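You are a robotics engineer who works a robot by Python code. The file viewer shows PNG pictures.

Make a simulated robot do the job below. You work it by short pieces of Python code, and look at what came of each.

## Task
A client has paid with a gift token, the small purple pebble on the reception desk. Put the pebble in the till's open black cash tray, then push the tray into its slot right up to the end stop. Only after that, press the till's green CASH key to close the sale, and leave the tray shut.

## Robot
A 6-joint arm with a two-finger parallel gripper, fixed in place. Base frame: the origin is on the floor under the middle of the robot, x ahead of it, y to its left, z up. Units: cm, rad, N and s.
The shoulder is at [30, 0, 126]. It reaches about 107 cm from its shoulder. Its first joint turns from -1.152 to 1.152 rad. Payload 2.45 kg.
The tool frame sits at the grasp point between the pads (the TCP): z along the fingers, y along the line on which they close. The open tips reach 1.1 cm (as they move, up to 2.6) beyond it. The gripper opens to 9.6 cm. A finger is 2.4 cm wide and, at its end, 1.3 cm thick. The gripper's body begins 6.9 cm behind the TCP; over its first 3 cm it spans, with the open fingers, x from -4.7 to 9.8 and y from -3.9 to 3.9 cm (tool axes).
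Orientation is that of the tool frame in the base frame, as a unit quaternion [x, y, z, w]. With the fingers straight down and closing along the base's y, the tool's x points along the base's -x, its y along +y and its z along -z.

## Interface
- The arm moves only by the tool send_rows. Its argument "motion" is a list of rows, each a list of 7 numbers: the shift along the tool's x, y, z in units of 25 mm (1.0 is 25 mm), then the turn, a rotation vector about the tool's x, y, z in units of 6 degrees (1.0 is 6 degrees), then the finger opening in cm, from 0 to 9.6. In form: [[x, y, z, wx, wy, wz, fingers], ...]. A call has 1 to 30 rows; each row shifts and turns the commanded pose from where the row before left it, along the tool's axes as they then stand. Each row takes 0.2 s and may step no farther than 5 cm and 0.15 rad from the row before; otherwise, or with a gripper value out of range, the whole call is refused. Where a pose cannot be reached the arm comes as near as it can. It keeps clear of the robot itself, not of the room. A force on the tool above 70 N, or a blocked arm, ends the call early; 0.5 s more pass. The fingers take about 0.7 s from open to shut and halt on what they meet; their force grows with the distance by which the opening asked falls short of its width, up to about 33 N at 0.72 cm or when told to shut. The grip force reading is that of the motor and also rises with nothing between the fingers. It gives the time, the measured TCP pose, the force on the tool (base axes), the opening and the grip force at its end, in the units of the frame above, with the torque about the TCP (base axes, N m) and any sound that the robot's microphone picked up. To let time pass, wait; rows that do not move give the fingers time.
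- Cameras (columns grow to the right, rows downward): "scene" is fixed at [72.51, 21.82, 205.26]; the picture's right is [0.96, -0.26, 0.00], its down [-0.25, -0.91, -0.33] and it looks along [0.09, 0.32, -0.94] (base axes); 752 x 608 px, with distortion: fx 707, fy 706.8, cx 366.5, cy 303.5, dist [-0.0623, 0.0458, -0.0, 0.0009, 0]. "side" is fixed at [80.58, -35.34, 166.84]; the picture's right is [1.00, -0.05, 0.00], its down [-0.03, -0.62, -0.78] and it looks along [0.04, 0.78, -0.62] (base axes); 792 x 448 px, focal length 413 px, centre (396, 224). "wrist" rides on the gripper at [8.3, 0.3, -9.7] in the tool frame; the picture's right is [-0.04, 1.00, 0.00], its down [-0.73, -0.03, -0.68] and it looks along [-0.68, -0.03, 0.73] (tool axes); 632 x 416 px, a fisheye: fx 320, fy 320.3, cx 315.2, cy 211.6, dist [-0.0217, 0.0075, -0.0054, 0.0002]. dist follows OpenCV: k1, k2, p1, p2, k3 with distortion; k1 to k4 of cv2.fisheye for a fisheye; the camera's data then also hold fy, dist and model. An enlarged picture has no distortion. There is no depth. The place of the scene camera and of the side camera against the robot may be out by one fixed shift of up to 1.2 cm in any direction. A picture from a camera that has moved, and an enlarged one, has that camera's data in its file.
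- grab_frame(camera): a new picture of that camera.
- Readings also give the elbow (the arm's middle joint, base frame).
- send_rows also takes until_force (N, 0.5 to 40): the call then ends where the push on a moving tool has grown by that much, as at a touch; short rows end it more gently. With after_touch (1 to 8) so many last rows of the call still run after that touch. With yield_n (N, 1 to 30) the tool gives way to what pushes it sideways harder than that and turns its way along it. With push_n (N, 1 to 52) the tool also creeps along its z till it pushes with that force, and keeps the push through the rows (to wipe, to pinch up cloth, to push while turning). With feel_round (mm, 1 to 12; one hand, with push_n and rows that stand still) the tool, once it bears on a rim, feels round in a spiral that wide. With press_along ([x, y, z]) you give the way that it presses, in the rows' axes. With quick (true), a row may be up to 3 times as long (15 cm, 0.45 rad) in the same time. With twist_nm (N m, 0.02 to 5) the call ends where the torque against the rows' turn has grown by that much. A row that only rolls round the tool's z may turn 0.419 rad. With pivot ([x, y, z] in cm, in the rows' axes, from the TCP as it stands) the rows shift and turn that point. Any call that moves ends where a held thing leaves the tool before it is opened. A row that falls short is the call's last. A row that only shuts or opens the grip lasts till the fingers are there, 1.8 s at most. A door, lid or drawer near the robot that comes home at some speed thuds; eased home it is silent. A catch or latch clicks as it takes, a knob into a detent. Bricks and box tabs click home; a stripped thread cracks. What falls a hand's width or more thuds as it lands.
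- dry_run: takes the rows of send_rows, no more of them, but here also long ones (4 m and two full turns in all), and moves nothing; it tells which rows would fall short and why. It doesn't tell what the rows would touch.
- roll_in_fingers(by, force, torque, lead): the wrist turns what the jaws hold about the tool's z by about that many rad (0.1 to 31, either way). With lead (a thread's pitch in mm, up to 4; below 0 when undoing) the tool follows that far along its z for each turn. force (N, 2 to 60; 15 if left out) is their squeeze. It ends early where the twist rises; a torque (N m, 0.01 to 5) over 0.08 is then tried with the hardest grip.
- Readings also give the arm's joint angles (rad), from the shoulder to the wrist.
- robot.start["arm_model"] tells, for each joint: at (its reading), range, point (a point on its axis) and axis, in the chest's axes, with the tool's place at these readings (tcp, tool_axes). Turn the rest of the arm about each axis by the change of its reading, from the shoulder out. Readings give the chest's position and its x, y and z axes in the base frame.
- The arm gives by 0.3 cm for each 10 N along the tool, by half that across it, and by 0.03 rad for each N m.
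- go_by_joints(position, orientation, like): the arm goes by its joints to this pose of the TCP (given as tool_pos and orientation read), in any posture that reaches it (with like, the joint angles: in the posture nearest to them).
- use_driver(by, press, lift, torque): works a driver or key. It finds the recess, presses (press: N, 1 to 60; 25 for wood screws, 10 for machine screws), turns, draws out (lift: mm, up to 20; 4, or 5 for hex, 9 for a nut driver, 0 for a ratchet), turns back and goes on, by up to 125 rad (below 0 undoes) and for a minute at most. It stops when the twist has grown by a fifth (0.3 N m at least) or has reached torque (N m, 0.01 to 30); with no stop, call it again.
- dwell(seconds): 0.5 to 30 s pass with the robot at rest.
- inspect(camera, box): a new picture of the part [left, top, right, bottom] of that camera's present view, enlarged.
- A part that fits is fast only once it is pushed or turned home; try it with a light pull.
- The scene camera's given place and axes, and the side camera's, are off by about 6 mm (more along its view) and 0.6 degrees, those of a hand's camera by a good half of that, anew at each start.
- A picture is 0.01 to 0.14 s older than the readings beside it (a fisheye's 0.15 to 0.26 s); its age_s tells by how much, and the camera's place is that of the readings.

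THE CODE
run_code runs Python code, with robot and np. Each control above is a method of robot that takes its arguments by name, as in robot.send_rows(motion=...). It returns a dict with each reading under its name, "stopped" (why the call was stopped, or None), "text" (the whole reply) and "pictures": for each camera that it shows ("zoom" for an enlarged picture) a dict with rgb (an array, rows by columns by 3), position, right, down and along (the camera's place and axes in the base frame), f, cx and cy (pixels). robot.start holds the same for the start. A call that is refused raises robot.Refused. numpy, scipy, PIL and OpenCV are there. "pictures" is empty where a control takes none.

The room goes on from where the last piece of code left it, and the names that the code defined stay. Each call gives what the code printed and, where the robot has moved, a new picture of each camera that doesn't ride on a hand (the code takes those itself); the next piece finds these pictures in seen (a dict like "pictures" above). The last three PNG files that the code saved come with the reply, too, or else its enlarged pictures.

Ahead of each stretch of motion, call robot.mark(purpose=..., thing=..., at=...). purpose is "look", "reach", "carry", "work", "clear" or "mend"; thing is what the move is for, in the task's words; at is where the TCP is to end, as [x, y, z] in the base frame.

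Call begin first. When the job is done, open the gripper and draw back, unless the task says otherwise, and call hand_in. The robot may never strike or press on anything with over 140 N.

Request:
begin()

```text
The code runs in /workdir/runs/start0.
t: 0.0
tool_pos: [102.25, 4.62, 88.24]
orientation: [0.0, 1.0, 0.0, 0.0]
contact_force: [-0.7, 0.7, 0.1]
wrist_torque: [0.01, -0.02, -0.04]
width: 9.62
grip_force: 0.1
joint angles: [-0.065, 0.794, 0.0, 1.215, 0.0, -2.007, 0.063]
elbow: [64.47, 2.18, 97.47]
chest position: [30.29, 0.12, 125.89]
chest axes: [[1.0, 0.0, -0.0021], [0.0, 1.0, -0.0002], [0.0021, 0.0002, 1.0]]
at 0 s; pictures: scene, side
```

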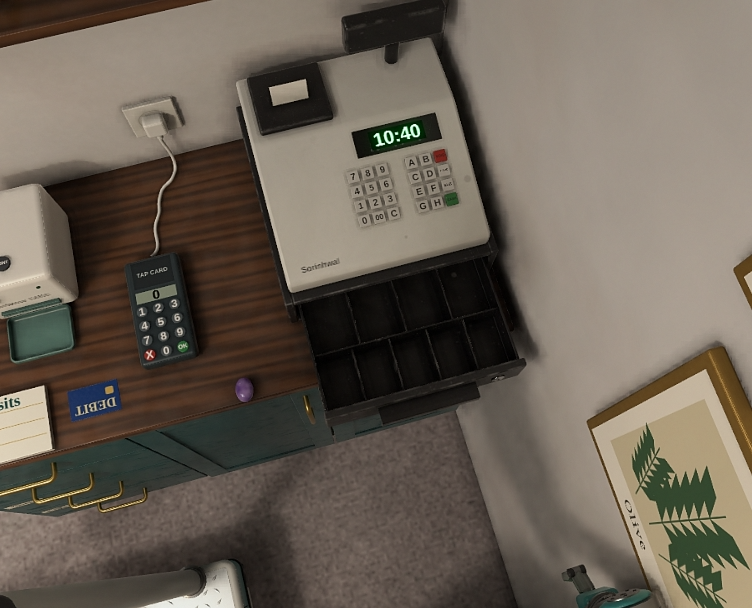

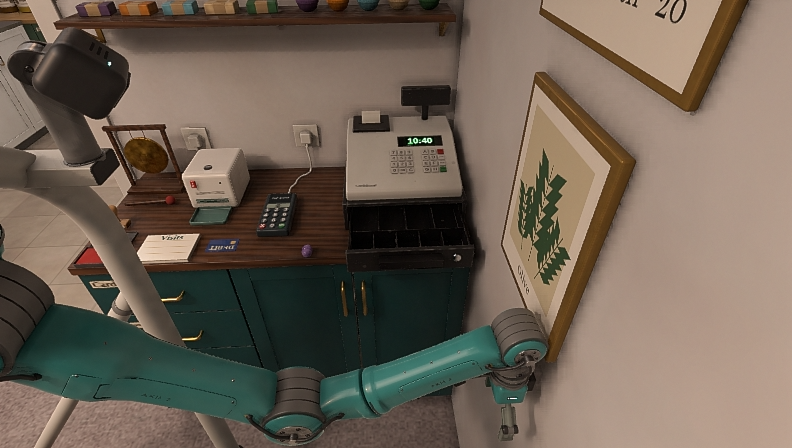

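```python
import json
s=robot.start
for k,v in s.items():
    if k!='pictures': print(k, v)
for k,p in s['pictures'].items():
    print(k,{a:(b if a!='rgb' else b.shape) for a,b in p.items()})
w=robot.grab_frame(camera='wrist')
print({k:v for k,v in w.items() if k!='pictures'})
for k,p in w['pictures'].items():
    print(k,{a:(b if a!='rgb' else b.shape) for a,b in p.items()})
from PIL import Image
Image.fromarray(w['pictures']['wrist']['rgb']).save('w0.png')
```

```text
stopped None
text t: 0.0
tool_pos: [102.25, 4.62, 88.24]
orientation: [0.0, 1.0, 0.0, 0.0]
contact_force: [-0.7, 0.7, 0.1]
wrist_torque: [0.01, -0.02, -0.04]
width: 9.62
grip_force: 0.1
joint angles: [-0.065, 0.794, 0.0, 1.215, 0.0, -2.007, 0.063]
elbow: [64.47, 2.18, 97.47]
chest position: [30.29, 0.12, 125.89]
chest axes: [[1.0, 0.0, -0.0021], [0.0, 1.0, -0.0002], [0.0021, 0.0002, 1.0]]
t 0.0
tool_pos [102.25, 4.62, 88.24]
orientation [0.0, 1.0, 0.0, 0.0]
contact_force [-0.7, 0.7, 0.1]
wrist_torque [0.01, -0.02, -0.04]
width 9.62
grip_force 0.1
joint angles [-0.065, 0.794, 0.0, 1.215, 0.0, -2.007, 0.063]
elbow [64.47, 2.18, 97.47]
chest position [30.29, 0.12, 125.89]
chest axes [[1.0, 0.0, -0.0021], [0.0, 1.0, -0.0002], [0.0021, 0.0002, 1.0]]
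arm_model {'at': [-0.0637, 0.79482, 0.0, 1.21423, -0.00035, -2.00783, 0.06353], 'range': [[-1.11701, 1.11701], [-1.46608, 2.16421], [0.0, 0.0], [0.03491, 2.56563], [-2.86234, 2.86234], [-2.00713, 2.00713], [-3.00197, 3.00197]], 'point': [[-0.28, -0.03, 10.1], [-0.26, -0.02, 0.1], [9.27, 0.58, -9.24], [34.38, 2.19, -28.08], [47.53, 3.03, -26.41], [71.77, 4.57, -14.97], [71.79, 4.57, -21.97]], 'axis': [[0.0021, 0.0002, -1.0], [0.0637, -0.998, -0.0001], [0.0, 0.0, 0.0], [0.0637, -0.998, -0.0001], [0.9028, 0.0576, 0.4262], [0.0635, -0.998, 0.0003], [0.0032, -0.0001, -1.0]], 'slides': [False, False, False, False, False, False, False], 'tcp': [71.84, 4.57, -37.13], 'tool_axes': [[-1.0, -0.0001, -0.0032], [-0.0001, 1.0, -0.0001], [0.0032, -0.0001, -1.0]]}
scene {'position': array([ 72.51,  21.82, 205.26]), 'right': array([ 0.9649, -0.2626,  0.    ]), 'down': array([-0.2475, -0.9098, -0.3332]), 'along': array([ 0.0875,  0.3215, -0.9428]), 'f': 707.0, 'cx': 366.5, 'cy': 303.5, 'fy': 706.8, 'dist': array([-0.0623,  0.0458, -0.    ,  0.0009,  0.    ]), 'model': 'radial', 'age_s': 0.081, 'rgb': (608, 752, 3)}
wrist {'position': array([94.04,  5.12, 98.03]), 'right': array([ 3.860e-02,  9.993e-01, -9.000e-04]), 'down': array([ 0.7343, -0.0278,  0.6783]), 'along': array([ 0.6778, -0.0268, -0.7347]), 'f': 320.0, 'cx': 315.2, 'cy': 211.6, 'fy': 320.3, 'dist': array([-0.0217,  0.0075, -0.0054,  0.0002]), 'model': 'fisheye', 'age_s': 0.241, 'rgb': (416, 632, 3)}
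side {'position': array([ 80.58, -35.34, 166.84]), 'right': array([ 0.9987, -0.0504,  0.    ]), 'down': array([-0.0314, -0.6229, -0.7817]), 'along': array([ 0.0394,  0.7807, -0.6237]), 'f': 412.6, 'cx': 396.0, 'cy': 224.0, 'age_s': 0.099, 'rgb': (448, 792, 3)}
{'stopped': None, 'text': 'taken', 'taken': ''}
wrist {'position': array([94.04,  5.12, 98.03]), 'right': array([ 3.860e-02,  9.993e-01, -9.000e-04]), 'down': array([ 0.7343, -0.0278,  0.6783]), 'along': array([ 0.6778, -0.0268, -0.7347]), 'f': 320.0, 'cx': 315.2, 'cy': 211.6, 'fy': 320.3, 'dist': array([-0.0217,  0.0075, -0.0054,  0.0002]), 'model': 'fisheye', 'age_s': 0.241, 'rgb': (416, 632, 3)}
at 0 s; pictures: w0.png
```

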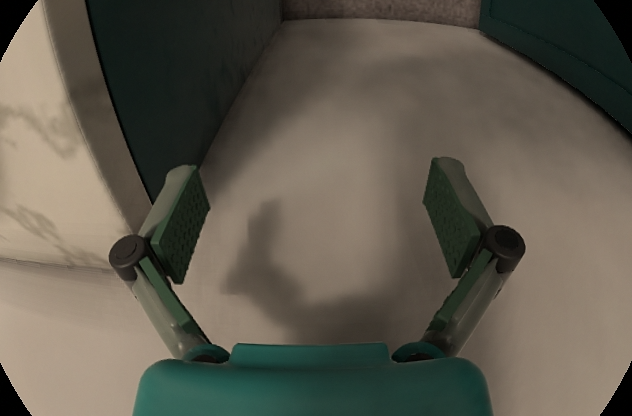

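```python
def insp(cam,box,name):
    r=robot.inspect(camera=cam,box=box)
    p=r['pictures']['zoom']
    Image.fromarray(p['rgb']).save(name)
    print(name,{a:(b if a!='rgb' else b.shape) for a,b in p.items()})
    return p
z1=insp('scene',[270,230,550,460],'z1.png')
z2=insp('side',[290,170,490,300],'z2.png')
z3=insp('scene',[330,110,490,240],'z3.png')
```

```text
z1.png {'position': array([ 72.51,  21.82, 205.26]), 'right': array([ 0.9649, -0.2626,  0.    ]), 'down': array([-0.2475, -0.9098, -0.3332]), 'along': array([ 0.0875,  0.3215, -0.9428]), 'f': 1850.1, 'cx': 261.3, 'cy': 193.0, 'age_s': 0.081, 'rgb': (605, 752, 3)}
z2.png {'position': array([ 80.58, -35.34, 166.84]), 'right': array([ 0.9987, -0.0504,  0.    ]), 'down': array([-0.0314, -0.6229, -0.7817]), 'along': array([ 0.0394,  0.7807, -0.6237]), 'f': 1422.0, 'cx': 416.7, 'cy': 186.1, 'age_s': 0.099, 'rgb': (448, 792, 3)}
z3.png {'position': array([ 72.51,  21.82, 205.26]), 'right': array([ 0.9649, -0.2626,  0.    ]), 'down': array([-0.2475, -0.9098, -0.3332]), 'along': array([ 0.0875,  0.3215, -0.9428]), 'f': 3263.8, 'cx': 174.0, 'cy': 898.7, 'age_s': 0.081, 'rgb': (605, 752, 3)}
at 0 s; pictures: z1.png, z2.png, z3.png
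```

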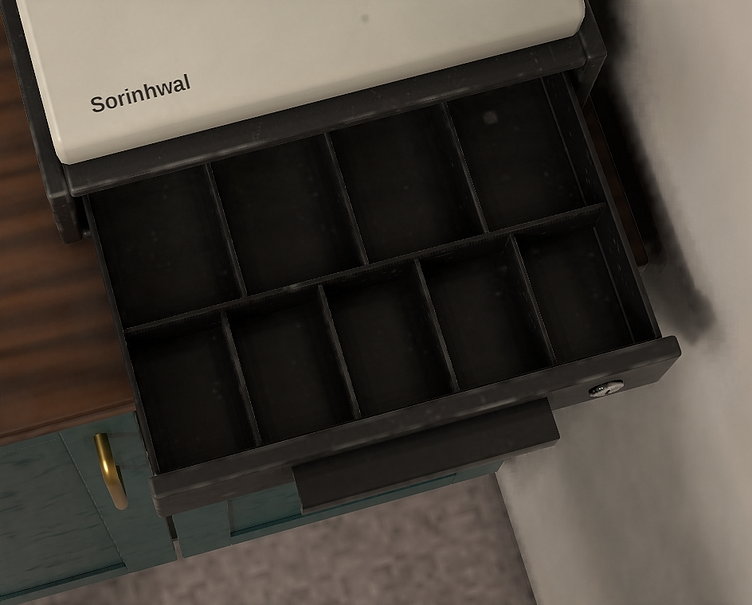

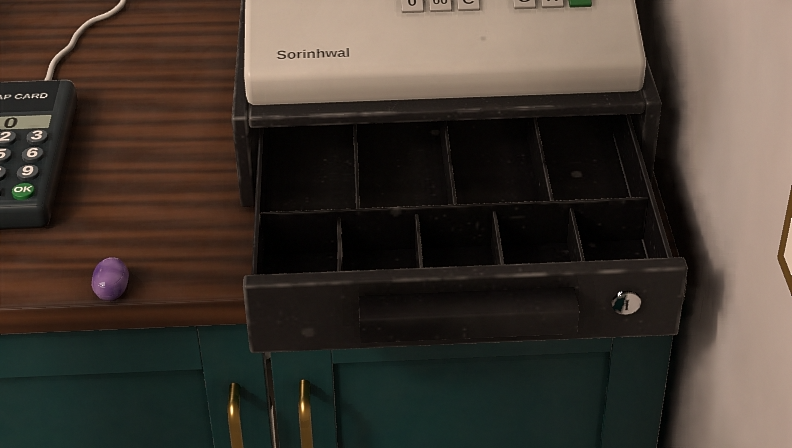

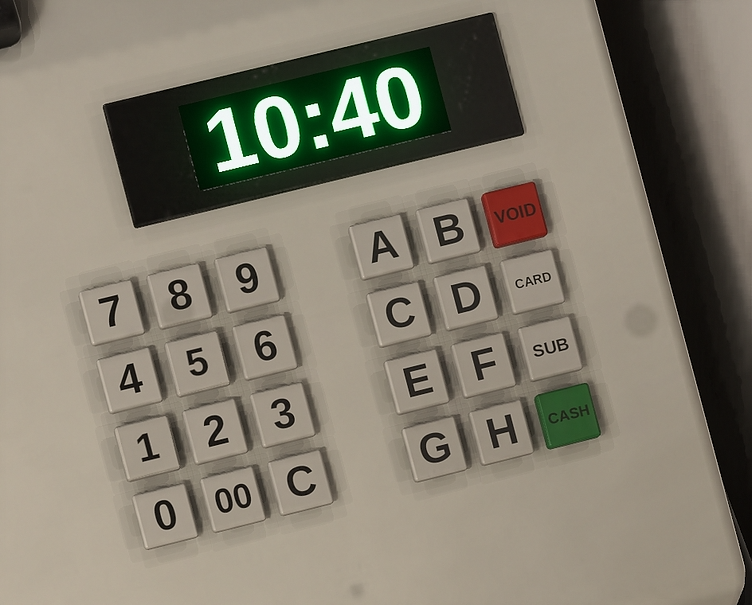

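```python
z4=insp('side',[380,125,470,185],'z4.png')
z5=insp('scene',[205,355,285,425],'z5.png')
z6=insp('side',[280,230,340,270],'z6.png')
```

```text
z4.png {'position': array([ 80.58, -35.34, 166.84]), 'right': array([ 0.9987, -0.0504,  0.    ]), 'down': array([-0.0314, -0.6229, -0.7817]), 'along': array([ 0.0394,  0.7807, -0.6237]), 'f': 3080.9, 'cx': 179.5, 'cy': 739.2, 'age_s': 0.099, 'rgb': (448, 792, 3)}
z5.png {'position': array([ 72.51,  21.82, 205.26]), 'right': array([ 0.9649, -0.2626,  0.    ]), 'down': array([-0.2475, -0.9098, -0.3332]), 'along': array([ 0.0875,  0.3215, -0.9428]), 'f': 6062.4, 'cx': 1422.1, 'cy': -442.3, 'age_s': 0.081, 'rgb': (605, 752, 3)}
z6.png {'position': array([ 80.58, -35.34, 166.84]), 'right': array([ 0.9987, -0.0504,  0.    ]), 'down': array([-0.0314, -0.6229, -0.7817]), 'along': array([ 0.0394,  0.7807, -0.6237]), 'f': 4621.4, 'cx': 1359.2, 'cy': -67.2, 'age_s': 0.099, 'rgb': (448, 792, 3)}
at 0 s; pictures: z4.png, z5.png, z6.png
```

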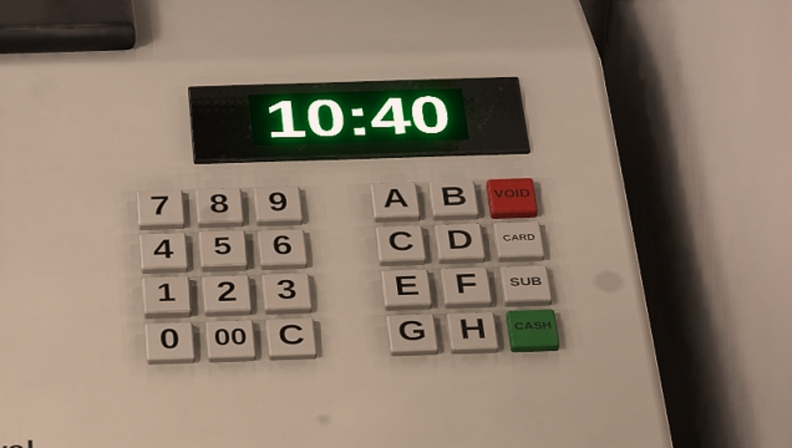

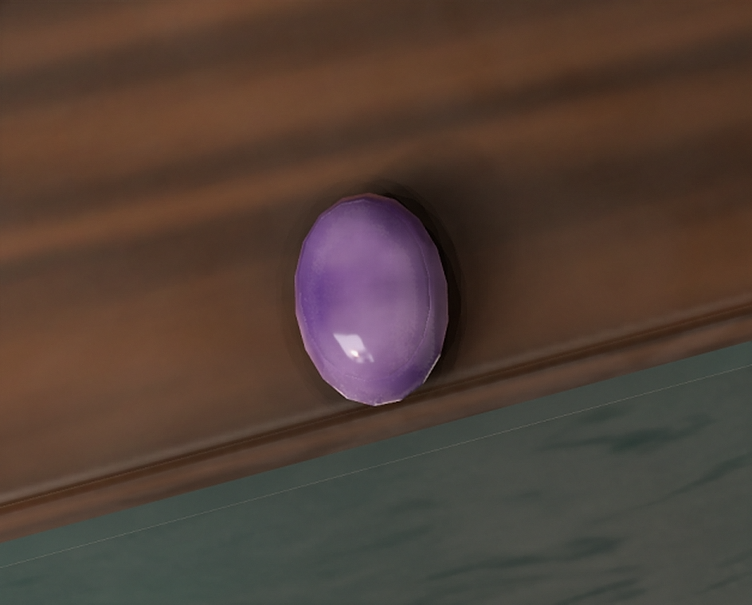

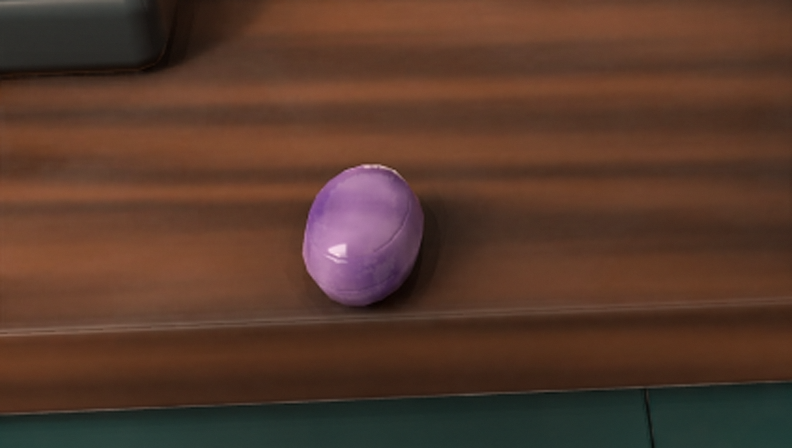

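```python
import cv2
from scipy.spatial.transform import Rotation as Rot
np.set_printoptions(precision=2,suppress=True)
def ray(p,u,v):
    fx=p['f']; fy=p.get('fy',fx)
    K=np.array([[fx,0,p['cx']],[0,fy,p['cy']],[0,0,1.]])
    pt=np.array([[[u,v]]],float)
    m=p.get('model')
    if m=='fisheye':
        x,y=cv2.fisheye.undistortPoints(pt,K,np.array(p['dist'],float))[0,0]
    elif m=='radial':
        x,y=cv2.undistortPoints(pt,K,np.array(p['dist'],float))[0,0]
    else:
        x,y=(u-p['cx'])/fx,(v-p['cy'])/fy
    d=x*np.array(p['right'])+y*np.array(p['down'])+np.array(p['along'])
    return np.array(p['position'],float),d/np.linalg.norm(d)
def proj(p,X):
    X=np.atleast_2d(np.array(X,float))-p['position']
    c=np.stack([X@p['right'],X@p['down'],X@p['along']],1)
    fx=p['f']; fy=p.get('fy',fx)
    K=np.array([[fx,0,p['cx']],[0,fy,p['cy']],[0,0,1.]])
    m=p.get('model')
    if m=='fisheye':
        return cv2.fisheye.projectPoints(c[None],np.zeros(3),np.zeros(3),K,np.array(p['dist'],float))[0][0]
    d=np.array(p['dist'],float) if m=='radial' else np.zeros(5)
    return cv2.projectPoints(c,np.zeros(3),np.zeros(3),K,d)[0][:,0]
def tri(*obs):
    A=np.zeros((3,3));b=np.zeros(3);rs=[]
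    for p,u,v in obs:
        o,d=ray(p,u,v);M=np.eye(3)-np.outer(d,d);A+=M;b+=M@o;rs.append((o,M))
    X=np.linalg.solve(A,b)
    return X,[round(float(np.linalg.norm(M@(X-o))),2) for o,M in rs]
def onz(p,u,v,z):
    o,d=ray(p,u,v);return o+d*(z-o[2])/d[2]
S0=s['pictures']['scene'];D0=s['pictures']['side']
print('pebble',tri((z5,371,299),(z6,363,235)))
keys={'CASH':((568,413),(533,328)),'VOID':((514,212),(513,196)),'7':((110,311),(160,207)),'0':((165,515),(169,339)),'A':((382,246),(396,199)),'G':((434,448),(412,331)),'SUB':((550,347),(526,283)),'H':((502,431),(473,329)),
'dispTL':((104,104),(189,87)),'dispTR':((494,13),(519,77)),'dispBL':((136,227),(195,163)),'dispBR':((524,132),(529,152))}
KP={}
for k,(a,b) in keys.items():
    KP[k]=tri((z3,*a),(z4,*b));print(k,KP[k])
pts={'front top L(front edge)':((153,497),(245,284)),'front top R':((681,350),(686,268)),'front top L back':((151,477),(245,276)),'front top R back':((675,336),(683,258)),
'handle top front L':((301,504),(360,320)),'handle top front R':((559,437),(579,313)),'handle root L':((293,466),(360,295)),'handle root R':((547,398),(577,289)),
'lock':((606,389),(627,303)),'divider L':((126,331),(261,213)),'divider R':((606,205),(648,199)),'div1':((223,309),(339,212)),'div2':((320,285),(417,210)),'div3':((416,259),(494,208)),'div4':((512,234),(572,207)),
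'rdiv1':((245,296),(356,209)),'rdiv2':((366,264),(454,205)),'rdiv3':((486,232),(551,201)),'spot':((490,118),(576,174)),'Sorin S':((97,105),(281,55)),'housing L':((72,195),(250,126)),'housing R':((584,62),(645,112))}
for k,(a,b) in pts.items(): print(k,tri((z1,*a),(z2,*b)))
```

```text
pebble (array([59.59, 52.34, 88.02]), [0.2, 0.2])
CASH (array([100.14,  70.64, 102.7 ]), [0.02, 0.02])
VOID (array([100.14,  77.73, 104.77]), [0.01, 0.01])
7 (array([ 85.44,  77.72, 104.66]), [0.04, 0.04])
0 (array([ 85.47,  70.54, 102.68]), [0.03, 0.03])
A (array([ 95.25,  77.61, 104.83]), [0.01, 0.01])
G (array([ 95.22,  70.54, 102.76]), [0.01, 0.01])
SUB (array([100.12,  72.94, 103.42]), [0.02, 0.02])
H (array([ 97.69,  70.53, 102.78]), [0.0, 0.0])
dispTL (array([ 87.05,  84.65, 106.58]), [0.01, 0.01])
dispTR (array([101.24,  84.51, 106.78]), [0.07, 0.07])
dispBL (array([ 87.07,  80.38, 105.24]), [0.0, 0.0])
dispBR (array([101.21,  80.39, 105.39]), [0.08, 0.08])
front top L(front edge) (array([71.66, 42.36, 96.05]), [0.21, 0.21])
front top R (array([104.63,  42.61,  95.94]), [0.01, 0.01])
front top L back (array([71.71, 43.59, 95.74]), [0.08, 0.08])
front top R back (array([104.53,  43.5 ,  96.15]), [0.01, 0.01])
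handle top front L (array([80.07, 39.93, 94.32]), [0.16, 0.16])
handle top front R (array([96.2 , 39.7 , 94.48]), [0.09, 0.09])
handle root L (array([80.16, 42.2 , 94.71]), [0.12, 0.12])
handle root R (array([96.31, 42.18, 94.56]), [0.17, 0.17])
lock (array([100.25,  42.02,  93.11]), [0.1, 0.1])
divider L (array([72.42, 53.26, 93.78]), [0.09, 0.09])
divider R (array([103.83,  53.22,  93.98]), [0.03, 0.03])
div1 (array([78.65, 53.05, 93.79]), [0.13, 0.13])
div2 (array([84.93, 52.96, 93.81]), [0.13, 0.13])
div3 (array([91.22, 53.04, 93.7 ]), [0.08, 0.08])
div4 (array([97.6 , 53.08, 93.51]), [0.07, 0.07])
rdiv1 (array([80.12, 53.53, 93.66]), [0.03, 0.03])
rdiv2 (array([88.04, 53.53, 93.75]), [0.05, 0.05])
rdiv3 (array([95.95, 53.55, 93.83]), [0.04, 0.04])
spot (array([99.54, 62.41, 89.54]), [0.03, 0.03])
Sorin S (array([ 74.14,  65.57, 100.79]), [0.1, 0.1])
housing L (array([71.31, 62.06, 96.06]), [0.13, 0.13])
housing R (array([104.95,  62.16,  96.23]), [0.02, 0.02])
at 0 s; pictures: none, as the robot has not moved
```

```python
for k,(a,b) in {'pic far bottom':((587,422),(501,246)),'pic far top':((715,347),(537,73)),'reader OK':((183,346),(283,225)),'reader X':((150,355),(263,226)),'card TL':((68,391),(211,240)),'card BR':((122,409),(239,250)),'card BL':((71,420),(206,252)),'card TR':((119,380),(241,239)),'pole disp TL':((342,17),(402,87)),'pole TR':((445,0),(451,86)),'printer paper':((289,93),(371,117))}.items():
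    print(k,tri((S0,*a),(D0,*b)))
def enh(p,name,g=0.5):
    a=p['rgb'].astype(float)/255
    Image.fromarray((a**g*255).astype(np.uint8)).save(name)
enh(z1,'e1.png');enh(z2,'e2.png')
z7=insp('side',[440,240,640,448],'z7.png')
```

```text
pic far bottom (array([106.62,  30.19, 107.49]), [0.0, 0.0])
pic far top (array([106.89,  30.29, 144.64]), [0.37, 0.37])
reader OK (array([51.45, 61.96, 90.06]), [0.38, 0.38])
reader X (array([45.64, 61.89, 89.99]), [0.31, 0.31])
card TL (array([29.88, 60.49, 86.41]), [0.3, 0.3])
card BR (array([39.16, 54.84, 87.05]), [0.76, 0.76])
card BL (array([29.77, 55.4 , 86.21]), [0.42, 0.42])
card TR (array([38.93, 59.96, 86.85]), [0.31, 0.31])
pole disp TL (array([ 89.32,  98.28, 117.54]), [0.03, 0.03])
pole TR (array([105.36,  96.7 , 118.2 ]), [0.18, 0.18])
printer paper (array([ 78.79,  92.22, 110.02]), [0.04, 0.04])
z7.png {'position': array([ 80.58, -35.34, 166.84]), 'right': array([ 1.  , -0.05,  0.  ]), 'down': array([-0.03, -0.62, -0.78]), 'along': array([ 0.04,  0.78, -0.62]), 'f': 888.7, 'cx': 85.8, 'cy': -34.5, 'age_s': 0.099, 'rgb': (448, 792, 3)}
at 0 s; pictures: e1.png, e2.png, z7.png
```

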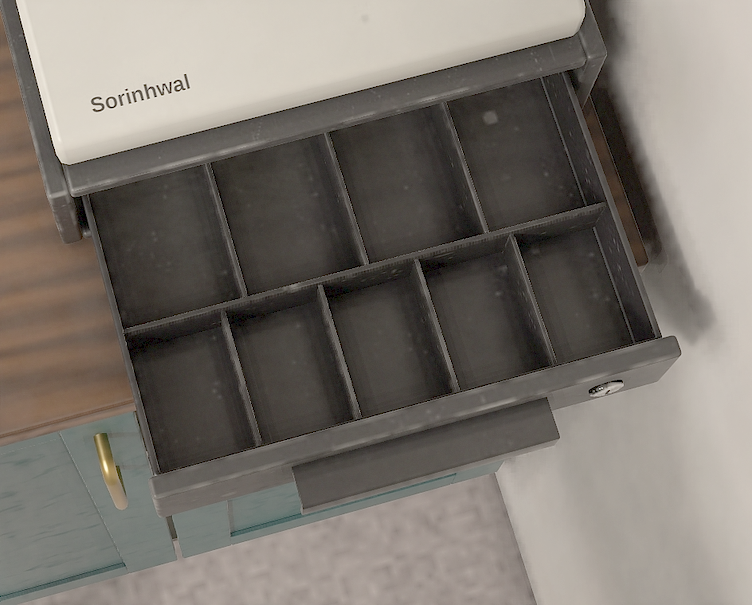

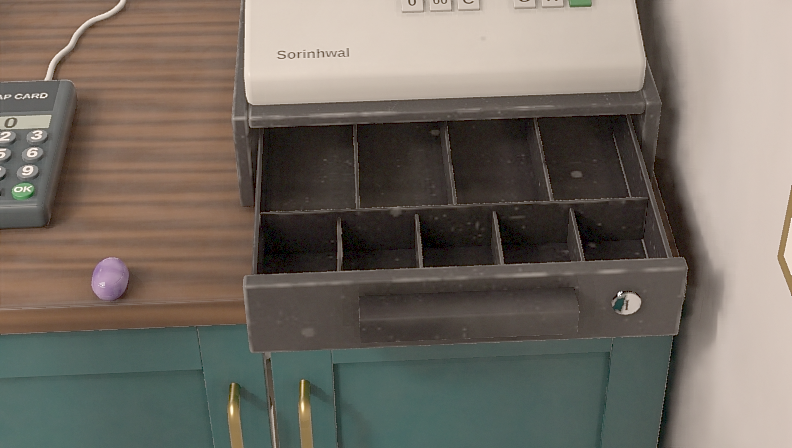

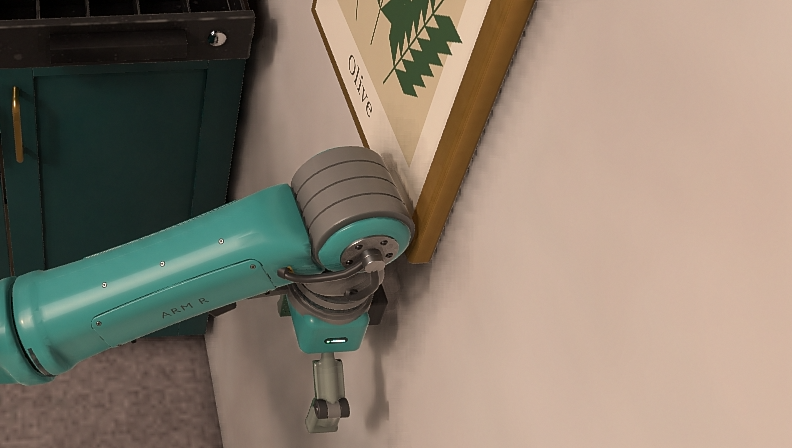

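```python
from scipy.optimize import least_squares
am=s['arm_model'];CP=np.array(s['chest position']);CA=np.array(s['chest axes']).T
AT=np.array(am['at']);RG=np.array(am['range']);PT=np.array(am['point']);AX=np.array(am['axis'])
def fk(q,full=False):
    R=np.eye(3);t=np.zeros(3);pts=[]
    for i in range(7):
        pts.append(CP+CA@(R@PT[i]+t))
        if i==2: continue
        Ri=Rot.from_rotvec(AX[i]/np.linalg.norm(AX[i])*(q[i]-AT[i])).as_matrix()
        ti=PT[i]-Ri@PT[i]
        t=R@ti+t;R=R@Ri
    p=CP+CA@(R@np.array(am['tcp'])+t);Rt=CA@R@np.array(am['tool_axes']).T
    return (p,Rt,np.array(pts)) if full else (p,Rt)
print(fk(s['joint angles'],True))
idx=[0,1,3,4,5,6]
def ik(p,R,q0):
    def f(x):
        q=np.zeros(7);q[idx]=x;pp,RR=fk(q)
        return np.r_[pp-p,20*Rot.from_matrix(RR@R.T).as_rotvec()]
    x0=np.clip(np.array(q0)[idx],RG[idx,0]+1e-4,RG[idx,1]-1e-4)
    r=least_squares(f,x0,bounds=(RG[idx,0],RG[idx,1]))
    q=np.zeros(7);q[idx]=r.x
    return q,np.linalg.norm(r.fun)
Rd=np.diag([-1.,1,-1])
def ori(az,lean,roll=0):
    # fingers lean outward toward azimuth az (deg) by lean from straight down; roll about tool z
    return Rot.from_euler('z',az,degrees=True).as_matrix()@Rot.from_euler('y',-lean,degrees=True).as_matrix()@Rd@Rot.from_euler('z',roll,degrees=True).as_matrix()
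q0=np.array(s['joint angles'])
for name,p,azs in [('peb',(59.6,52.3,89),(60,78,90)),('pebup',(59.6,52.3,102),(60,78,)),('trayback1',(76.2,58,92),(52,78,90)),('trayback2',(84,58,92),(47,90)),('trayup',(76.2,56,103),(52,78,90)),('push0',(88,37,94),(33,60,90)),('push1',(88,58,94),(45,60,90)),('key',(98.5,69,104.5),(45,60,75))]:
    for az in azs:
        out=[]
        for lean in (0,10,15,20,25,30,35,40,45,50,60):
            q,e=ik(np.array(p),ori(az,lean),q0)
            if e<0.05: out.append((lean,q,fk(q,True)[2][3]))
        print(name,az,[o[0] for o in out], out[0][1:] if out else '')
```

```text
(array([102.04,   4.78,  88.58]), array([[-1., -0.,  0.],
       [-0.,  1.,  0.],
       [-0.,  0., -1.]]), array([[ 30.03,   0.09, 135.99],
       [ 30.03,   0.1 , 125.99],
       [ 39.53,   0.71, 116.62],
       [ 64.58,   2.35,  97.71],
       [ 77.74,   3.21,  99.35],
       [102.  ,   4.78, 110.74],
       [102.01,   4.78, 103.74]]))
peb 60 [20, 25, 30, 35, 40, 45, 50, 60] (array([-1.06,  0.38,  0.  ,  1.93, -0.  , -1.96,  0.01]), array([40.1 , 17.93, 86.25]))
peb 78 [20, 25, 30, 35, 40, 45, 50, 60] (array([-1.01,  0.39,  0.  ,  1.91,  0.13, -1.97, -0.28]), array([41.04, 17.71, 86.4 ]))
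peb 90 [20, 25, 30, 35, 40, 45, 50, 60] (array([-0.99,  0.4 ,  0.  ,  1.89,  0.21, -1.99, -0.47]), array([41.79, 17.84, 86.68]))
pebup 60 [35, 40, 45, 50, 60] (array([-1.06,  0.47,  0.  ,  2.14, -0.01, -2.  ,  0.01]), array([41.72, 20.84, 88.15]))
pebup 78 [40, 45, 50, 60] (array([-0.96,  0.44,  0.  ,  2.16,  0.27, -1.92, -0.22]), array([42.91, 18.63, 87.4 ]))
trayback1 52 [10, 15, 20, 25, 30, 35, 40, 45, 50, 60] (array([-0.9 ,  0.78,  0.  ,  1.33,  0.  , -1.93, -0.01]), array([51.35, 26.81, 97.17]))
trayback1 78 [10, 15, 20, 25, 30, 35, 40, 45, 50, 60] (array([-0.87,  0.79,  0.  ,  1.31,  0.09, -1.94, -0.45]), array([52.16, 26.51, 97.5 ]))
trayback1 90 [10, 15, 20, 25, 30, 35, 40, 45, 50, 60] (array([-0.86,  0.8 ,  0.  ,  1.29,  0.12, -1.95, -0.65]), array([52.6 , 26.52, 97.86]))
trayback2 47 [0, 10, 15, 20, 25, 30, 35, 40, 45, 50, 60] (array([-0.82,  1.03,  0.  ,  0.84,  0.  , -1.87,  0.  ]), array([ 57.45,  29.52, 106.46]))
trayback2 90 [0, 10, 15, 20, 25, 30, 35, 40, 45, 50, 60] (array([-0.82,  1.03,  0.  ,  0.84,  0.  , -1.87, -0.75]), array([ 57.45,  29.52, 106.47]))
trayup 52 [25, 30, 35, 40, 45, 50, 60] (array([-0.88,  0.76,  0.  ,  1.65,  0.01, -1.97, -0.02]), array([51.55, 25.94, 96.54]))
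trayup 78 [25, 30, 35, 40, 45, 50, 60] (array([-0.81,  0.78,  0.  ,  1.6 ,  0.24, -1.99, -0.4 ]), array([53.55, 24.96, 97.23]))
trayup 90 [30, 35, 40, 45, 50, 60] (array([-0.77,  0.77,  0.  ,  1.6 ,  0.4 , -1.96, -0.57]), array([54.32, 23.68, 96.79]))
push0 33 [20, 25, 30, 35, 40, 45, 50, 60] (array([-0.57,  0.61,  0.  ,  1.69,  0.  , -1.94, -0.01]), array([54.35, 15.54, 91.8 ]))
push0 60 [20, 25, 30, 35, 40, 45, 50, 60] (array([-0.51,  0.63,  0.  ,  1.65,  0.19, -1.97, -0.44]), array([55.69, 14.47, 92.31]))
push0 90 [25, 30, 35, 40, 45, 50, 60] (array([-0.44,  0.66,  0.  ,  1.57,  0.43, -1.99, -0.9 ]), array([57.5 , 13.15, 93.22]))
push1 45 [0, 10, 15, 20, 25, 30, 35, 40, 45, 50, 60] (array([-0.78,  1.16,  0.  ,  0.62,  0.  , -1.78, -0.  ]), array([ 60.07,  30.11, 112.  ]))
push1 60 [0, 10, 15, 20, 25, 30, 35, 40, 45, 50, 60] (array([-0.78,  1.16,  0.  ,  0.62,  0.  , -1.78, -0.26]), array([ 60.07,  30.11, 112.  ]))
push1 90 [0, 10, 15, 20, 25, 30, 35, 40, 45, 50, 60] (array([-0.78,  1.16,  0.  ,  0.62,  0.  , -1.78, -0.79]), array([ 60.07,  30.11, 112.  ]))
key 45 [40, 45, 50, 60] (array([-0.79,  1.25,  0.  ,  0.56, -0.  , -1.11,  0.  ]), array([ 60.73,  31.03, 116.01]))
key 60 [40, 45, 50, 60] (array([-0.74,  1.29,  0.  ,  0.48,  0.22, -1.1 , -0.33]), array([ 62.33,  29.88, 117.71]))
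key 75 [45, 50, 60] (array([-0.7 ,  1.33,  0.  ,  0.36,  0.49, -1.06, -0.71]), array([ 63.98,  28.43, 119.42]))
at 0 s; pictures: none, as the robot has not moved
```

```python
W0=w['pictures']['wrist']
wl=insp('wrist',[90,140,290,380],'wl.png'); enh(wl,'wl.png',0.6)
wr=insp('wrist',[370,140,570,380],'wr.png'); enh(wr,'wr.png',0.6)
z8=insp('side',[470,355,560,448],'z8.png')
```

```text
wl.png {'position': array([94.04,  5.12, 98.03]), 'right': array([ 0.04,  1.  , -0.  ]), 'down': array([ 0.73, -0.03,  0.68]), 'along': array([ 0.68, -0.03, -0.73]), 'f': 618.5, 'cx': 647.4, 'cy': 173.1, 'age_s': 0.241, 'rgb': (632, 632, 3)}
wr.png {'position': array([94.04,  5.12, 98.03]), 'right': array([ 0.04,  1.  , -0.  ]), 'down': array([ 0.73, -0.03,  0.68]), 'along': array([ 0.68, -0.03, -0.73]), 'f': 570.6, 'cx': -82.8, 'cy': 171.1, 'age_s': 0.241, 'rgb': (632, 632, 3)}
z8.png {'position': array([ 80.58, -35.34, 166.84]), 'right': array([ 1.  , -0.05,  0.  ]), 'down': array([-0.03, -0.62, -0.78]), 'along': array([ 0.04,  0.78, -0.62]), 'f': 1987.7, 'cx': -177.2, 'cy': -631.1, 'age_s': 0.099, 'rgb': (448, 792, 3)}
at 0 s; pictures: wl.png, wr.png, z8.png
```

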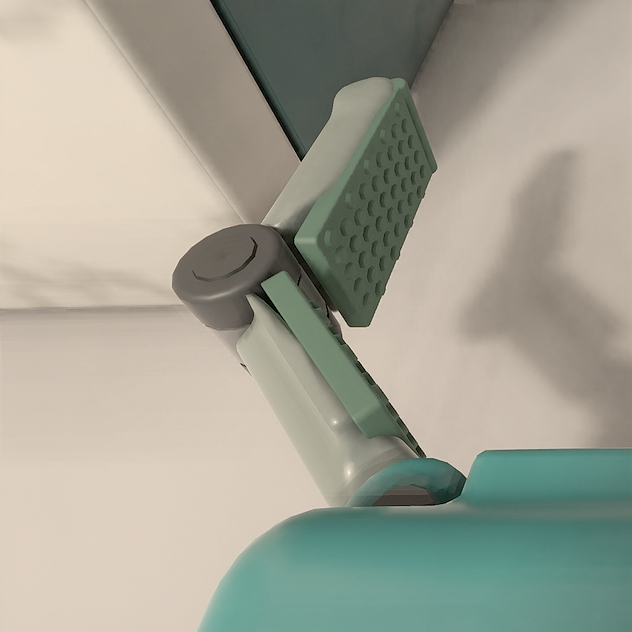

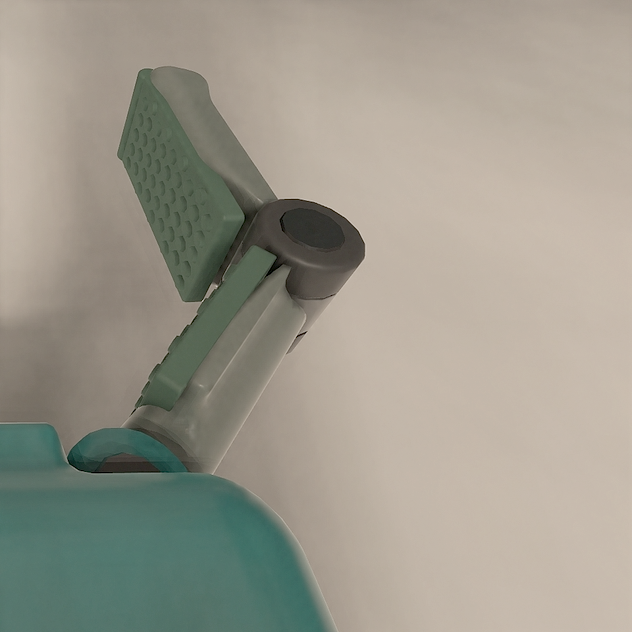

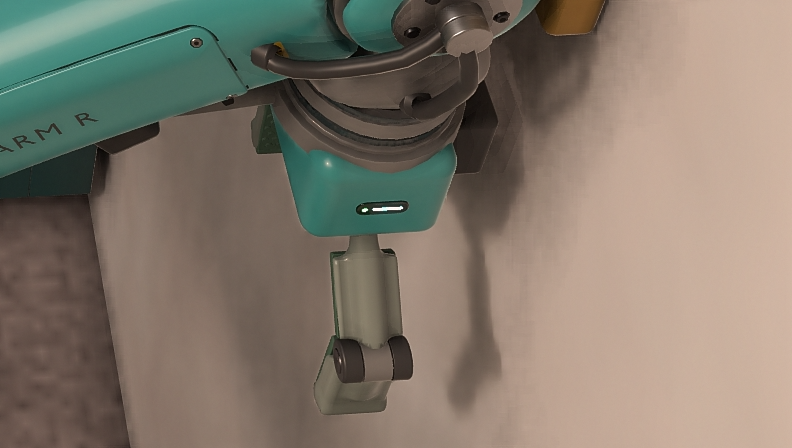

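```python
def pose(r): return np.array(r['tool_pos'],float),Rot.from_quat(r['orientation']).as_matrix()
P0,R0=pose(s)
def intool(p,u,v,x,P,R):
    o,d=ray(p,u,v);o=R.T@(o-P);d=R.T@d
    return o+d*(x-o[0])/d[0]
for n,p,u,v,x in [('L tip near',wl,404,80,1.2),('L tip far',wl,437,168,-1.2),('L pad root near',wl,312,242,1.2),('L pad root far',wl,366,326,-1.2),('L tip outer',wl,337,92,1.0),('L knuckle c',wl,226,258,1.5),('L knuckle out',wl,173,280,1.4),('L base',wl,410,490,1.5),
 ('R tip near',wr,140,70,1.2),('R tip far',wr,118,157,-1.2),('R pad root near',wr,224,217,1.2),('R pad root far',wr,185,301,-1.2),('R tip outer',wr,205,78,1.0),('R knuckle c',wr,312,227,1.5),('R knuckle out',wr,365,245,1.4),('R base',wr,125,462,1.5)]:
    print(n,intool(p,u,v,x,P0,R0))
# pebble silhouette fit
def mask(p):
    a=p['rgb'].astype(int);m=((a[...,2]>a[...,1]+12)&(a[...,0]>a[...,1]+8)).astype(np.uint8)
    m=cv2.morphologyEx(m,cv2.MORPH_CLOSE,np.ones((7,7),np.uint8))
    c=max(cv2.findContours(m,cv2.RETR_EXTERNAL,cv2.CHAIN_APPROX_NONE)[0],key=cv2.contourArea)
    return c[:,0].astype(float)
c5=mask(z5);c6=mask(z6)
print(cv2.fitEllipse(c5.astype(np.float32)),cv2.fitEllipse(c6.astype(np.float32)))
def sil_res(x,obs):
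    out=[]
    Rz=Rot.from_euler('z',x[6]).as_matrix()
    for p,c,off in obs:
        for u,v in c:
            o,d=ray(p,u,v);o=(Rz.T@(o+off-x[:3]))/x[3:6];d=(Rz.T@d)/x[3:6];d/=np.linalg.norm(d)
            out.append(np.linalg.norm(o-(o@d)*d)-1)
    return np.array(out)
r=least_squares(lambda x:sil_res(x,[(z5,c5[::8],np.array([x[7],0,0])),(z6,c6[::6],np.array([-x[7],0,0]))]),[59.6,52.3,88,2,1.5,1.1,1.3,0])
print(r.x,np.degrees(r.x[6]),np.abs(r.fun).mean())
for z in (86.7,87.0): print(z,onz(z5,0,503,z),onz(z5,752,297,z),onz(z6,0,330,z),onz(z6,790,298,z))
```

```text
L tip near [ 1.2  -4.78  0.83]
L tip far [-1.2  -4.74  0.78]
L pad root near [ 1.2  -4.93 -3.54]
L pad root far [-1.2  -4.96 -3.46]
L tip outer [ 1.   -6.23  0.77]
L knuckle c [ 1.5  -5.85 -4.07]
L knuckle out [ 1.4  -6.51 -4.37]
L base [ 1.5  -2.24 -7.29]
R tip near [1.2  5.09 0.86]
R tip far [-1.2   5.05  0.72]
R pad root near [ 1.2   5.2  -3.49]
R pad root far [-1.2   5.25 -3.46]
R tip outer [1.   6.52 0.77]
R knuckle c [ 1.5   6.22 -4.01]
R knuckle out [ 1.4   6.89 -4.3 ]
R base [ 1.5   2.53 -7.34]
((370.2565002441406, 299.4032897949219), (150.85260009765625, 208.8783721923828), 174.24951171875) ((361.8077697753906, 234.42018127441406), (115.13726806640625, 140.10992431640625), 16.96537208557129)
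[59.59 52.29 88.12  2.08  1.45  1.39  1.5   0.2 ] 86.12882313650114 0.01139621751696488
86.7 [51.36 50.57 86.7 ] [66.56 50.7  86.7 ] [50.77 50.73 86.7 ] [70.52 50.9  86.7 ]
87.0 [51.42 50.5  87.  ] [66.58 50.63 87.  ] [50.88 50.41 87.  ] [70.55 50.58 87.  ]
at 0 s; pictures: none, as the robot has not moved
```

```python
z9=insp('side',[0,0,400,448],'z9.png')
z10=insp('scene',[0,480,300,608],'z10.png')
print(proj(D0,[[30,0,126],[64.5,2.2,97.5],[0,0,0],[0,0,126],[0,0,160],[41,18,86]]))
print(proj(S0,[[30,0,126],[64.5,2.2,97.5],[0,0,0],[0,0,126],[0,0,160],[41,18,86],[102,4.6,111]]))
```

```text
z9.png {'position': array([ 80.58, -35.34, 166.84]), 'right': array([ 1.  , -0.05,  0.  ]), 'down': array([-0.03, -0.62, -0.78]), 'along': array([ 0.04,  0.78, -0.62]), 'f': 412.6, 'cx': 396.0, 'cy': 224.0, 'age_s': 0.099, 'rgb': (448, 792, 3)}
z10.png {'position': array([ 72.51,  21.82, 205.26]), 'right': array([ 0.96, -0.26,  0.  ]), 'down': array([-0.25, -0.91, -0.33]), 'along': array([ 0.09,  0.32, -0.94]), 'f': 1729.0, 'cx': 915.4, 'cy': -173.9, 'age_s': 0.081, 'rgb': (605, 752, 3)}
[[ -26.51  316.91]
 [ 293.02  403.7 ]
 [ 131.83  580.28]
 [-284.32  326.9 ]
 [-787.32   20.64]
 [ 203.53  366.29]]
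[[  -17.05   921.62]
 [  347.77   713.26]
 [  119.74   711.82]
 [ -432.39  1103.21]
 [-5000.46  4724.59]
 [  177.88   631.  ]
 [  633.81   625.54]]
at 0 s; pictures: z9.png, z10.png
```

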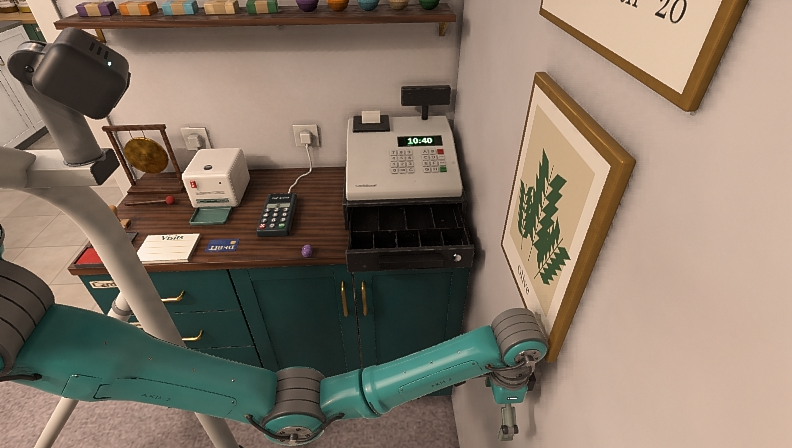

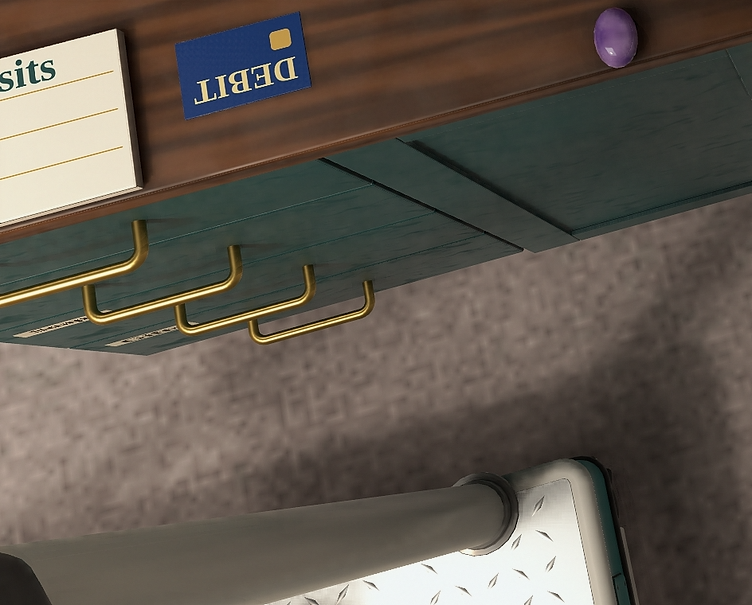

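```python
def plane(p,a,b):
    o,d1=ray(p,*a);_,d2=ray(p,*b);n=np.cross(d1,d2);n/=np.linalg.norm(n);return n,n@o
n1,c1=plane(z10,(480,515),(60,585));n2,c2=plane(D0,(150,310),(222,440))
for z in (30,60,86,100,120):
    print(z,np.linalg.solve(np.array([n1[:2],n2[:2]]),[c1-n1[2]*z,c2-n2[2]*z]))
from scipy.interpolate import CubicSpline,PchipInterpolator
from scipy.spatial.transform import Slerp,RotationSpline
CMD={'p':P0.copy(),'R':R0.copy(),'w':9.6}
def rows_from(poses,p=None,R=None):
    p=CMD['p'] if p is None else p;R=CMD['R'] if R is None else R
    rows=[]
    for pp,RR,ww in poses:
        d=R.T@(pp-p)/2.5;rv=Rot.from_matrix(R.T@RR).as_rotvec()/np.radians(6)
        rows.append([*map(float,d),*map(float,rv),float(ww)]);p,R=pp,RR
    return rows
def path(way,step=3.5,ang=0.11,ease=True,n=None):
    # way: list of (pos,R,width); starts from CMD; smooth through the waypoints
    P=np.array([CMD['p']]+[np.array(a[0],float) for a in way]);Rs=Rot.from_matrix(np.array([CMD['R']]+[a[1] for a in way]));Wd=np.array([CMD['w']]+[a[2] for a in way])
    seg=np.maximum(np.linalg.norm(np.diff(P,axis=0),axis=1)/step,(Rs[:-1].inv()*Rs[1:]).magnitude()/ang)
    T=np.r_[0,np.cumsum(np.maximum(seg,1e-3))]
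    fp=PchipInterpolator(T,P);sl=Slerp(T,Rs)
    N=n or int(np.ceil(T[-1]))+(2 if ease else 0)
    v=np.ones(N)
    if ease and N>=4: v[0]=v[-1]=0.35;v[1]=v[-2]=0.7
    t=np.cumsum(v)/v.sum()*T[-1];t=np.minimum(t,T[-1])
    return [(fp(x),sl(x).as_matrix(),np.interp(x,T,Wd)) for x in t]
LAST=s
def check(poses,verbose=True):
    q=np.array(LAST['joint angles'])
    for p,R,wd in poses:
        q,e=ik(p,R,q)
        if verbose: print(p,round(wd,1),q,'e%.2f'%e,'elb',fk(q,True)[2][3],'cam',p+R@np.array([9.8,0,-6.9]))
    print(robot.dry_run(motion=rows_from(poses))['text'])
def go(poses,**kw):
    global LAST
    r=robot.send_rows(motion=rows_from(poses),**kw);LAST=r
    print(r['text'])
    if r['stopped'] or kw.get('until_force'):
        CMD['p'],CMD['R']=pose(r);CMD['w']=poses[-1][2]
    else:
        CMD['p'],CMD['R'],CMD['w']=np.array(poses[-1][0]),poses[-1][1],poses[-1][2]
    return r
way=[((88,14,92),ori(22,20),8.5),((68,32,96),ori(62,40),6.5),((59.5,47.5,96.5),ori(86,36),6.0)]
pp=path(way,step=4,ang=0.125);print(len(pp));check(pp)
```

```text
30 [29.1  26.14]
60 [29.37 26.19]
86 [29.61 26.23]
100 [29.73 26.26]
120 [29.91 26.29]
18
[101.1    5.29  88.57] 9.5 [-0.07  0.76  0.    1.28  0.   -2.01  0.04] e0.17 elb [63.5   2.5  96.45] cam [91.13  4.96 95.2 ]
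[98.83  6.65 89.21] 9.3 [-0.09  0.68  0.    1.44  0.01 -2.01  0.01] e0.74 elb [61.05  2.93 93.91] cam [88.55  5.66 95.29]
[95.62  8.67 90.09] 9.1 [-0.12  0.58  0.    1.63  0.03 -2.01 -0.04] e1.08 elb [57.76  3.48 91.08] cam [85.03  6.71 95.35]
[92.47 10.77 90.91] 8.9 [-0.16  0.5   0.    1.78  0.04 -2.01 -0.08] e1.05 elb [54.79  3.98 88.97] cam [81.72  7.84 95.33]
[89.39 12.96 91.68] 8.6 [-0.19  0.44  0.    1.91  0.06 -2.01 -0.12] e0.76 elb [52.13  4.44 87.37] cam [78.62  9.07 95.21]
[86.37 15.24 92.38] 8.3 [-0.23  0.38  0.    2.02  0.09 -2.01 -0.15] e0.59 elb [49.82  4.74 86.17] cam [75.83 10.28 95.21]
[83.3  17.58 93.09] 8.1 [-0.27  0.33  0.    2.11  0.14 -2.01 -0.17] e0.57 elb [47.75  4.92 85.23] cam [73.21 11.52 95.34]
[80.23 19.99 93.8 ] 7.8 [-0.31  0.29  0.    2.19  0.19 -2.01 -0.2 ] e0.45 elb [45.9   5.11 84.5 ] cam [70.71 12.9  95.46]
[77.23 22.48 94.47] 7.5 [-0.35  0.26  0.    2.26  0.24 -2.01 -0.22] e0.21 elb [44.32  5.35 83.95] cam [68.4  14.44 95.52]
[74.33 25.07 95.06] 7.2 [-0.4   0.23  0.    2.31  0.28 -2.   -0.24] e0.00 elb [42.87  5.6  83.52] cam [66.31 16.18 95.51]
[71.61 27.77 95.55] 6.9 [-0.46  0.19  0.    2.35  0.31 -1.96 -0.26] e0.00 elb [41.35  5.73 83.11] cam [64.49 18.13 95.4 ]
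[69.11 30.59 95.89] 6.6 [-0.52  0.17  0.    2.38  0.34 -1.92 -0.29] e0.00 elb [40.04  5.87 82.8 ] cam [62.99 20.31 95.16]
[66.87 33.55 96.09] 6.4 [-0.59  0.17  0.    2.38  0.35 -1.91 -0.31] e0.00 elb [39.62  6.55 82.8 ] cam [61.77 22.75 95.17]
[64.81 36.74 96.25] 6.3 [-0.67  0.2   0.    2.35  0.36 -1.93 -0.32] e0.00 elb [40.    7.96 83.12] cam [60.71 25.5  95.51]
[62.89 40.11 96.38] 6.2 [-0.74  0.23  0.    2.31  0.36 -1.94 -0.34] e0.00 elb [40.47  9.67 83.59] cam [59.84 28.53 95.82]
[61.15 43.65 96.47] 6.1 [-0.81  0.27  0.    2.26  0.37 -1.95 -0.35] e0.00 elb [40.99 11.65 84.21] cam [59.17 31.83 96.1 ]
[60.03 46.2  96.5 ] 6.0 [-0.86  0.31  0.    2.21  0.37 -1.95 -0.37] e0.00 elb [41.35 13.16 84.76] cam [58.81 34.28 96.25]
[59.5 47.5 96.5] 6.0 [-0.88  0.32  0.    2.18  0.38 -1.95 -0.38] e0.00 elb [41.53 13.95 85.07] cam [58.66 35.55 96.32]
would fall short: row 1, 2, 3, 4, 5, 7 (row 1: joint 5 at its end (1 is at the shoulder); short by 0.6 cm and 0.017 rad; another posture of the arm reaches the last pose)
at 0 s; pictures: scene, side
```

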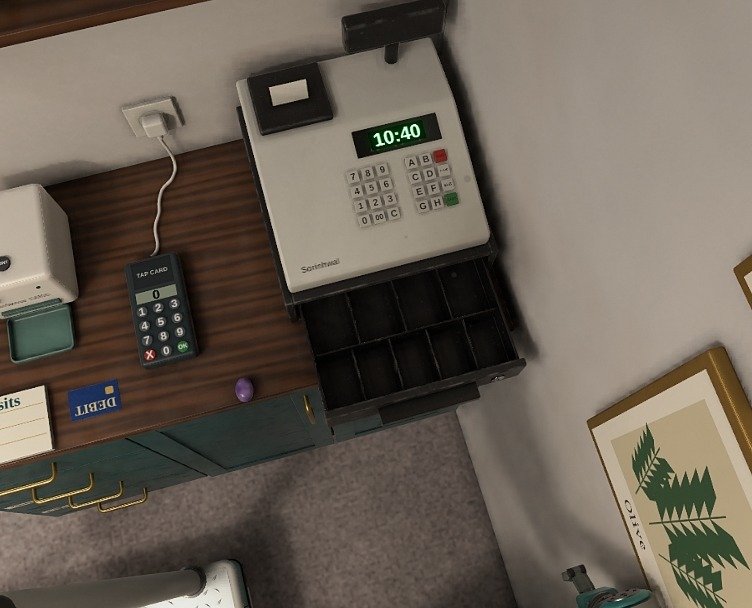

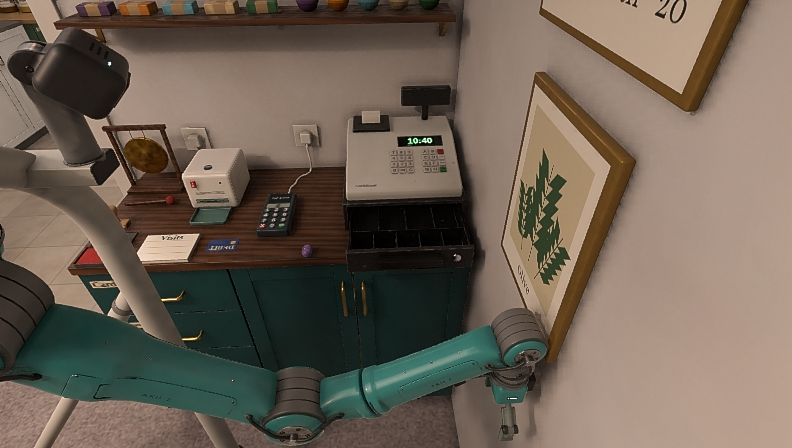

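```python
way=[((96,9.5,88.8),ori(8,15),9.0),((86,16.5,90.5),ori(26,28),8.0),((68,32,94),ori(62,39),6.5),((59.4,47.5,95),ori(86,34),6.0)]
pp=path(way,step=4,ang=0.125);print(len(pp));check(pp)
```

```text
18
[101.41   5.31  88.28] 9.5 [-0.07  0.76  0.    1.28  0.   -2.    0.05] e0.00 elb [63.51  2.54 96.46] cam [91.36  5.09 94.8 ]
[99.67  6.7  88.42] 9.3 [-0.09  0.68  0.    1.42  0.   -1.99  0.03] e0.00 elb [61.16  3.04 94.03] cam [89.16  6.03 94.15]
[96.99  8.76 88.69] 9.1 [-0.13  0.58  0.    1.6   0.   -1.96  0.01] e0.00 elb [57.69  3.68 91.05] cam [85.98  7.43 93.25]
[94.05 10.89 89.06] 8.8 [-0.16  0.5   0.    1.75  0.02 -1.94 -0.03] e0.00 elb [54.49  4.06 88.77] cam [82.86  8.55 92.66]
[90.82 13.09 89.61] 8.5 [-0.19  0.42  0.    1.88  0.05 -1.92 -0.08] e0.00 elb [51.41  4.27 86.95] cam [79.7   9.56 92.36]
[87.53 15.37 90.22] 8.2 [-0.23  0.34  0.    2.    0.09 -1.9  -0.13] e0.00 elb [48.37  4.38 85.44] cam [76.66 10.69 92.12]
[84.39 17.72 90.8 ] 7.9 [-0.27  0.29  0.    2.09  0.13 -1.89 -0.17] e0.00 elb [45.94  4.46 84.44] cam [73.98 11.93 92.1 ]
[81.21 20.1  91.43] 7.6 [-0.31  0.24  0.    2.17  0.17 -1.89 -0.2 ] e0.00 elb [44.07  4.55 83.78] cam [71.43 13.24 92.36]
[78.03 22.51 92.09] 7.4 [-0.35  0.21  0.    2.23  0.22 -1.9  -0.23] e0.00 elb [42.36  4.63 83.25] cam [68.99 14.67 92.64]
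[74.94 25.01 92.74] 7.1 [-0.4   0.17  0.    2.29  0.25 -1.9  -0.26] e0.00 elb [40.85  4.72 82.86] cam [66.74 16.27 92.9 ]
[72.01 27.62 93.32] 6.9 [-0.46  0.15  0.    2.33  0.29 -1.89 -0.28] e0.00 elb [39.62  4.85 82.58] cam [64.76 18.08 93.1 ]
[69.34 30.38 93.8 ] 6.6 [-0.52  0.13  0.    2.35  0.32 -1.87 -0.31] e0.00 elb [38.69  5.08 82.41] cam [63.12 20.15 93.2 ]
[67.   33.33 94.14] 6.5 [-0.59  0.14  0.    2.36  0.34 -1.88 -0.33] e0.00 elb [38.51  5.8  82.47] cam [61.82 22.54 93.43]
[64.84 36.53 94.43] 6.3 [-0.67  0.17  0.    2.33  0.34 -1.9  -0.34] e0.00 elb [39.07  7.26 82.79] cam [60.69 25.29 93.96]
[62.86 39.94 94.68] 6.2 [-0.75  0.21  0.    2.3   0.34 -1.93 -0.35] e0.00 elb [39.72  9.08 83.28] cam [59.77 28.37 94.44]
[61.06 43.55 94.88] 6.1 [-0.82  0.26  0.    2.24  0.34 -1.94 -0.37] e0.00 elb [40.41 11.21 83.95] cam [59.06 31.73 94.87]
[59.93 46.17 94.97] 6.0 [-0.87  0.29  0.    2.19  0.35 -1.95 -0.38] e0.00 elb [40.87 12.85 84.54] cam [58.7  34.24 95.13]
[59.4 47.5 95. ] 6.0 [-0.89  0.31  0.    2.16  0.35 -1.95 -0.39] e0.00 elb [41.1  13.71 84.87] cam [58.56 35.55 95.24]
every row is in reach
at 0 s; pictures: scene, side
```

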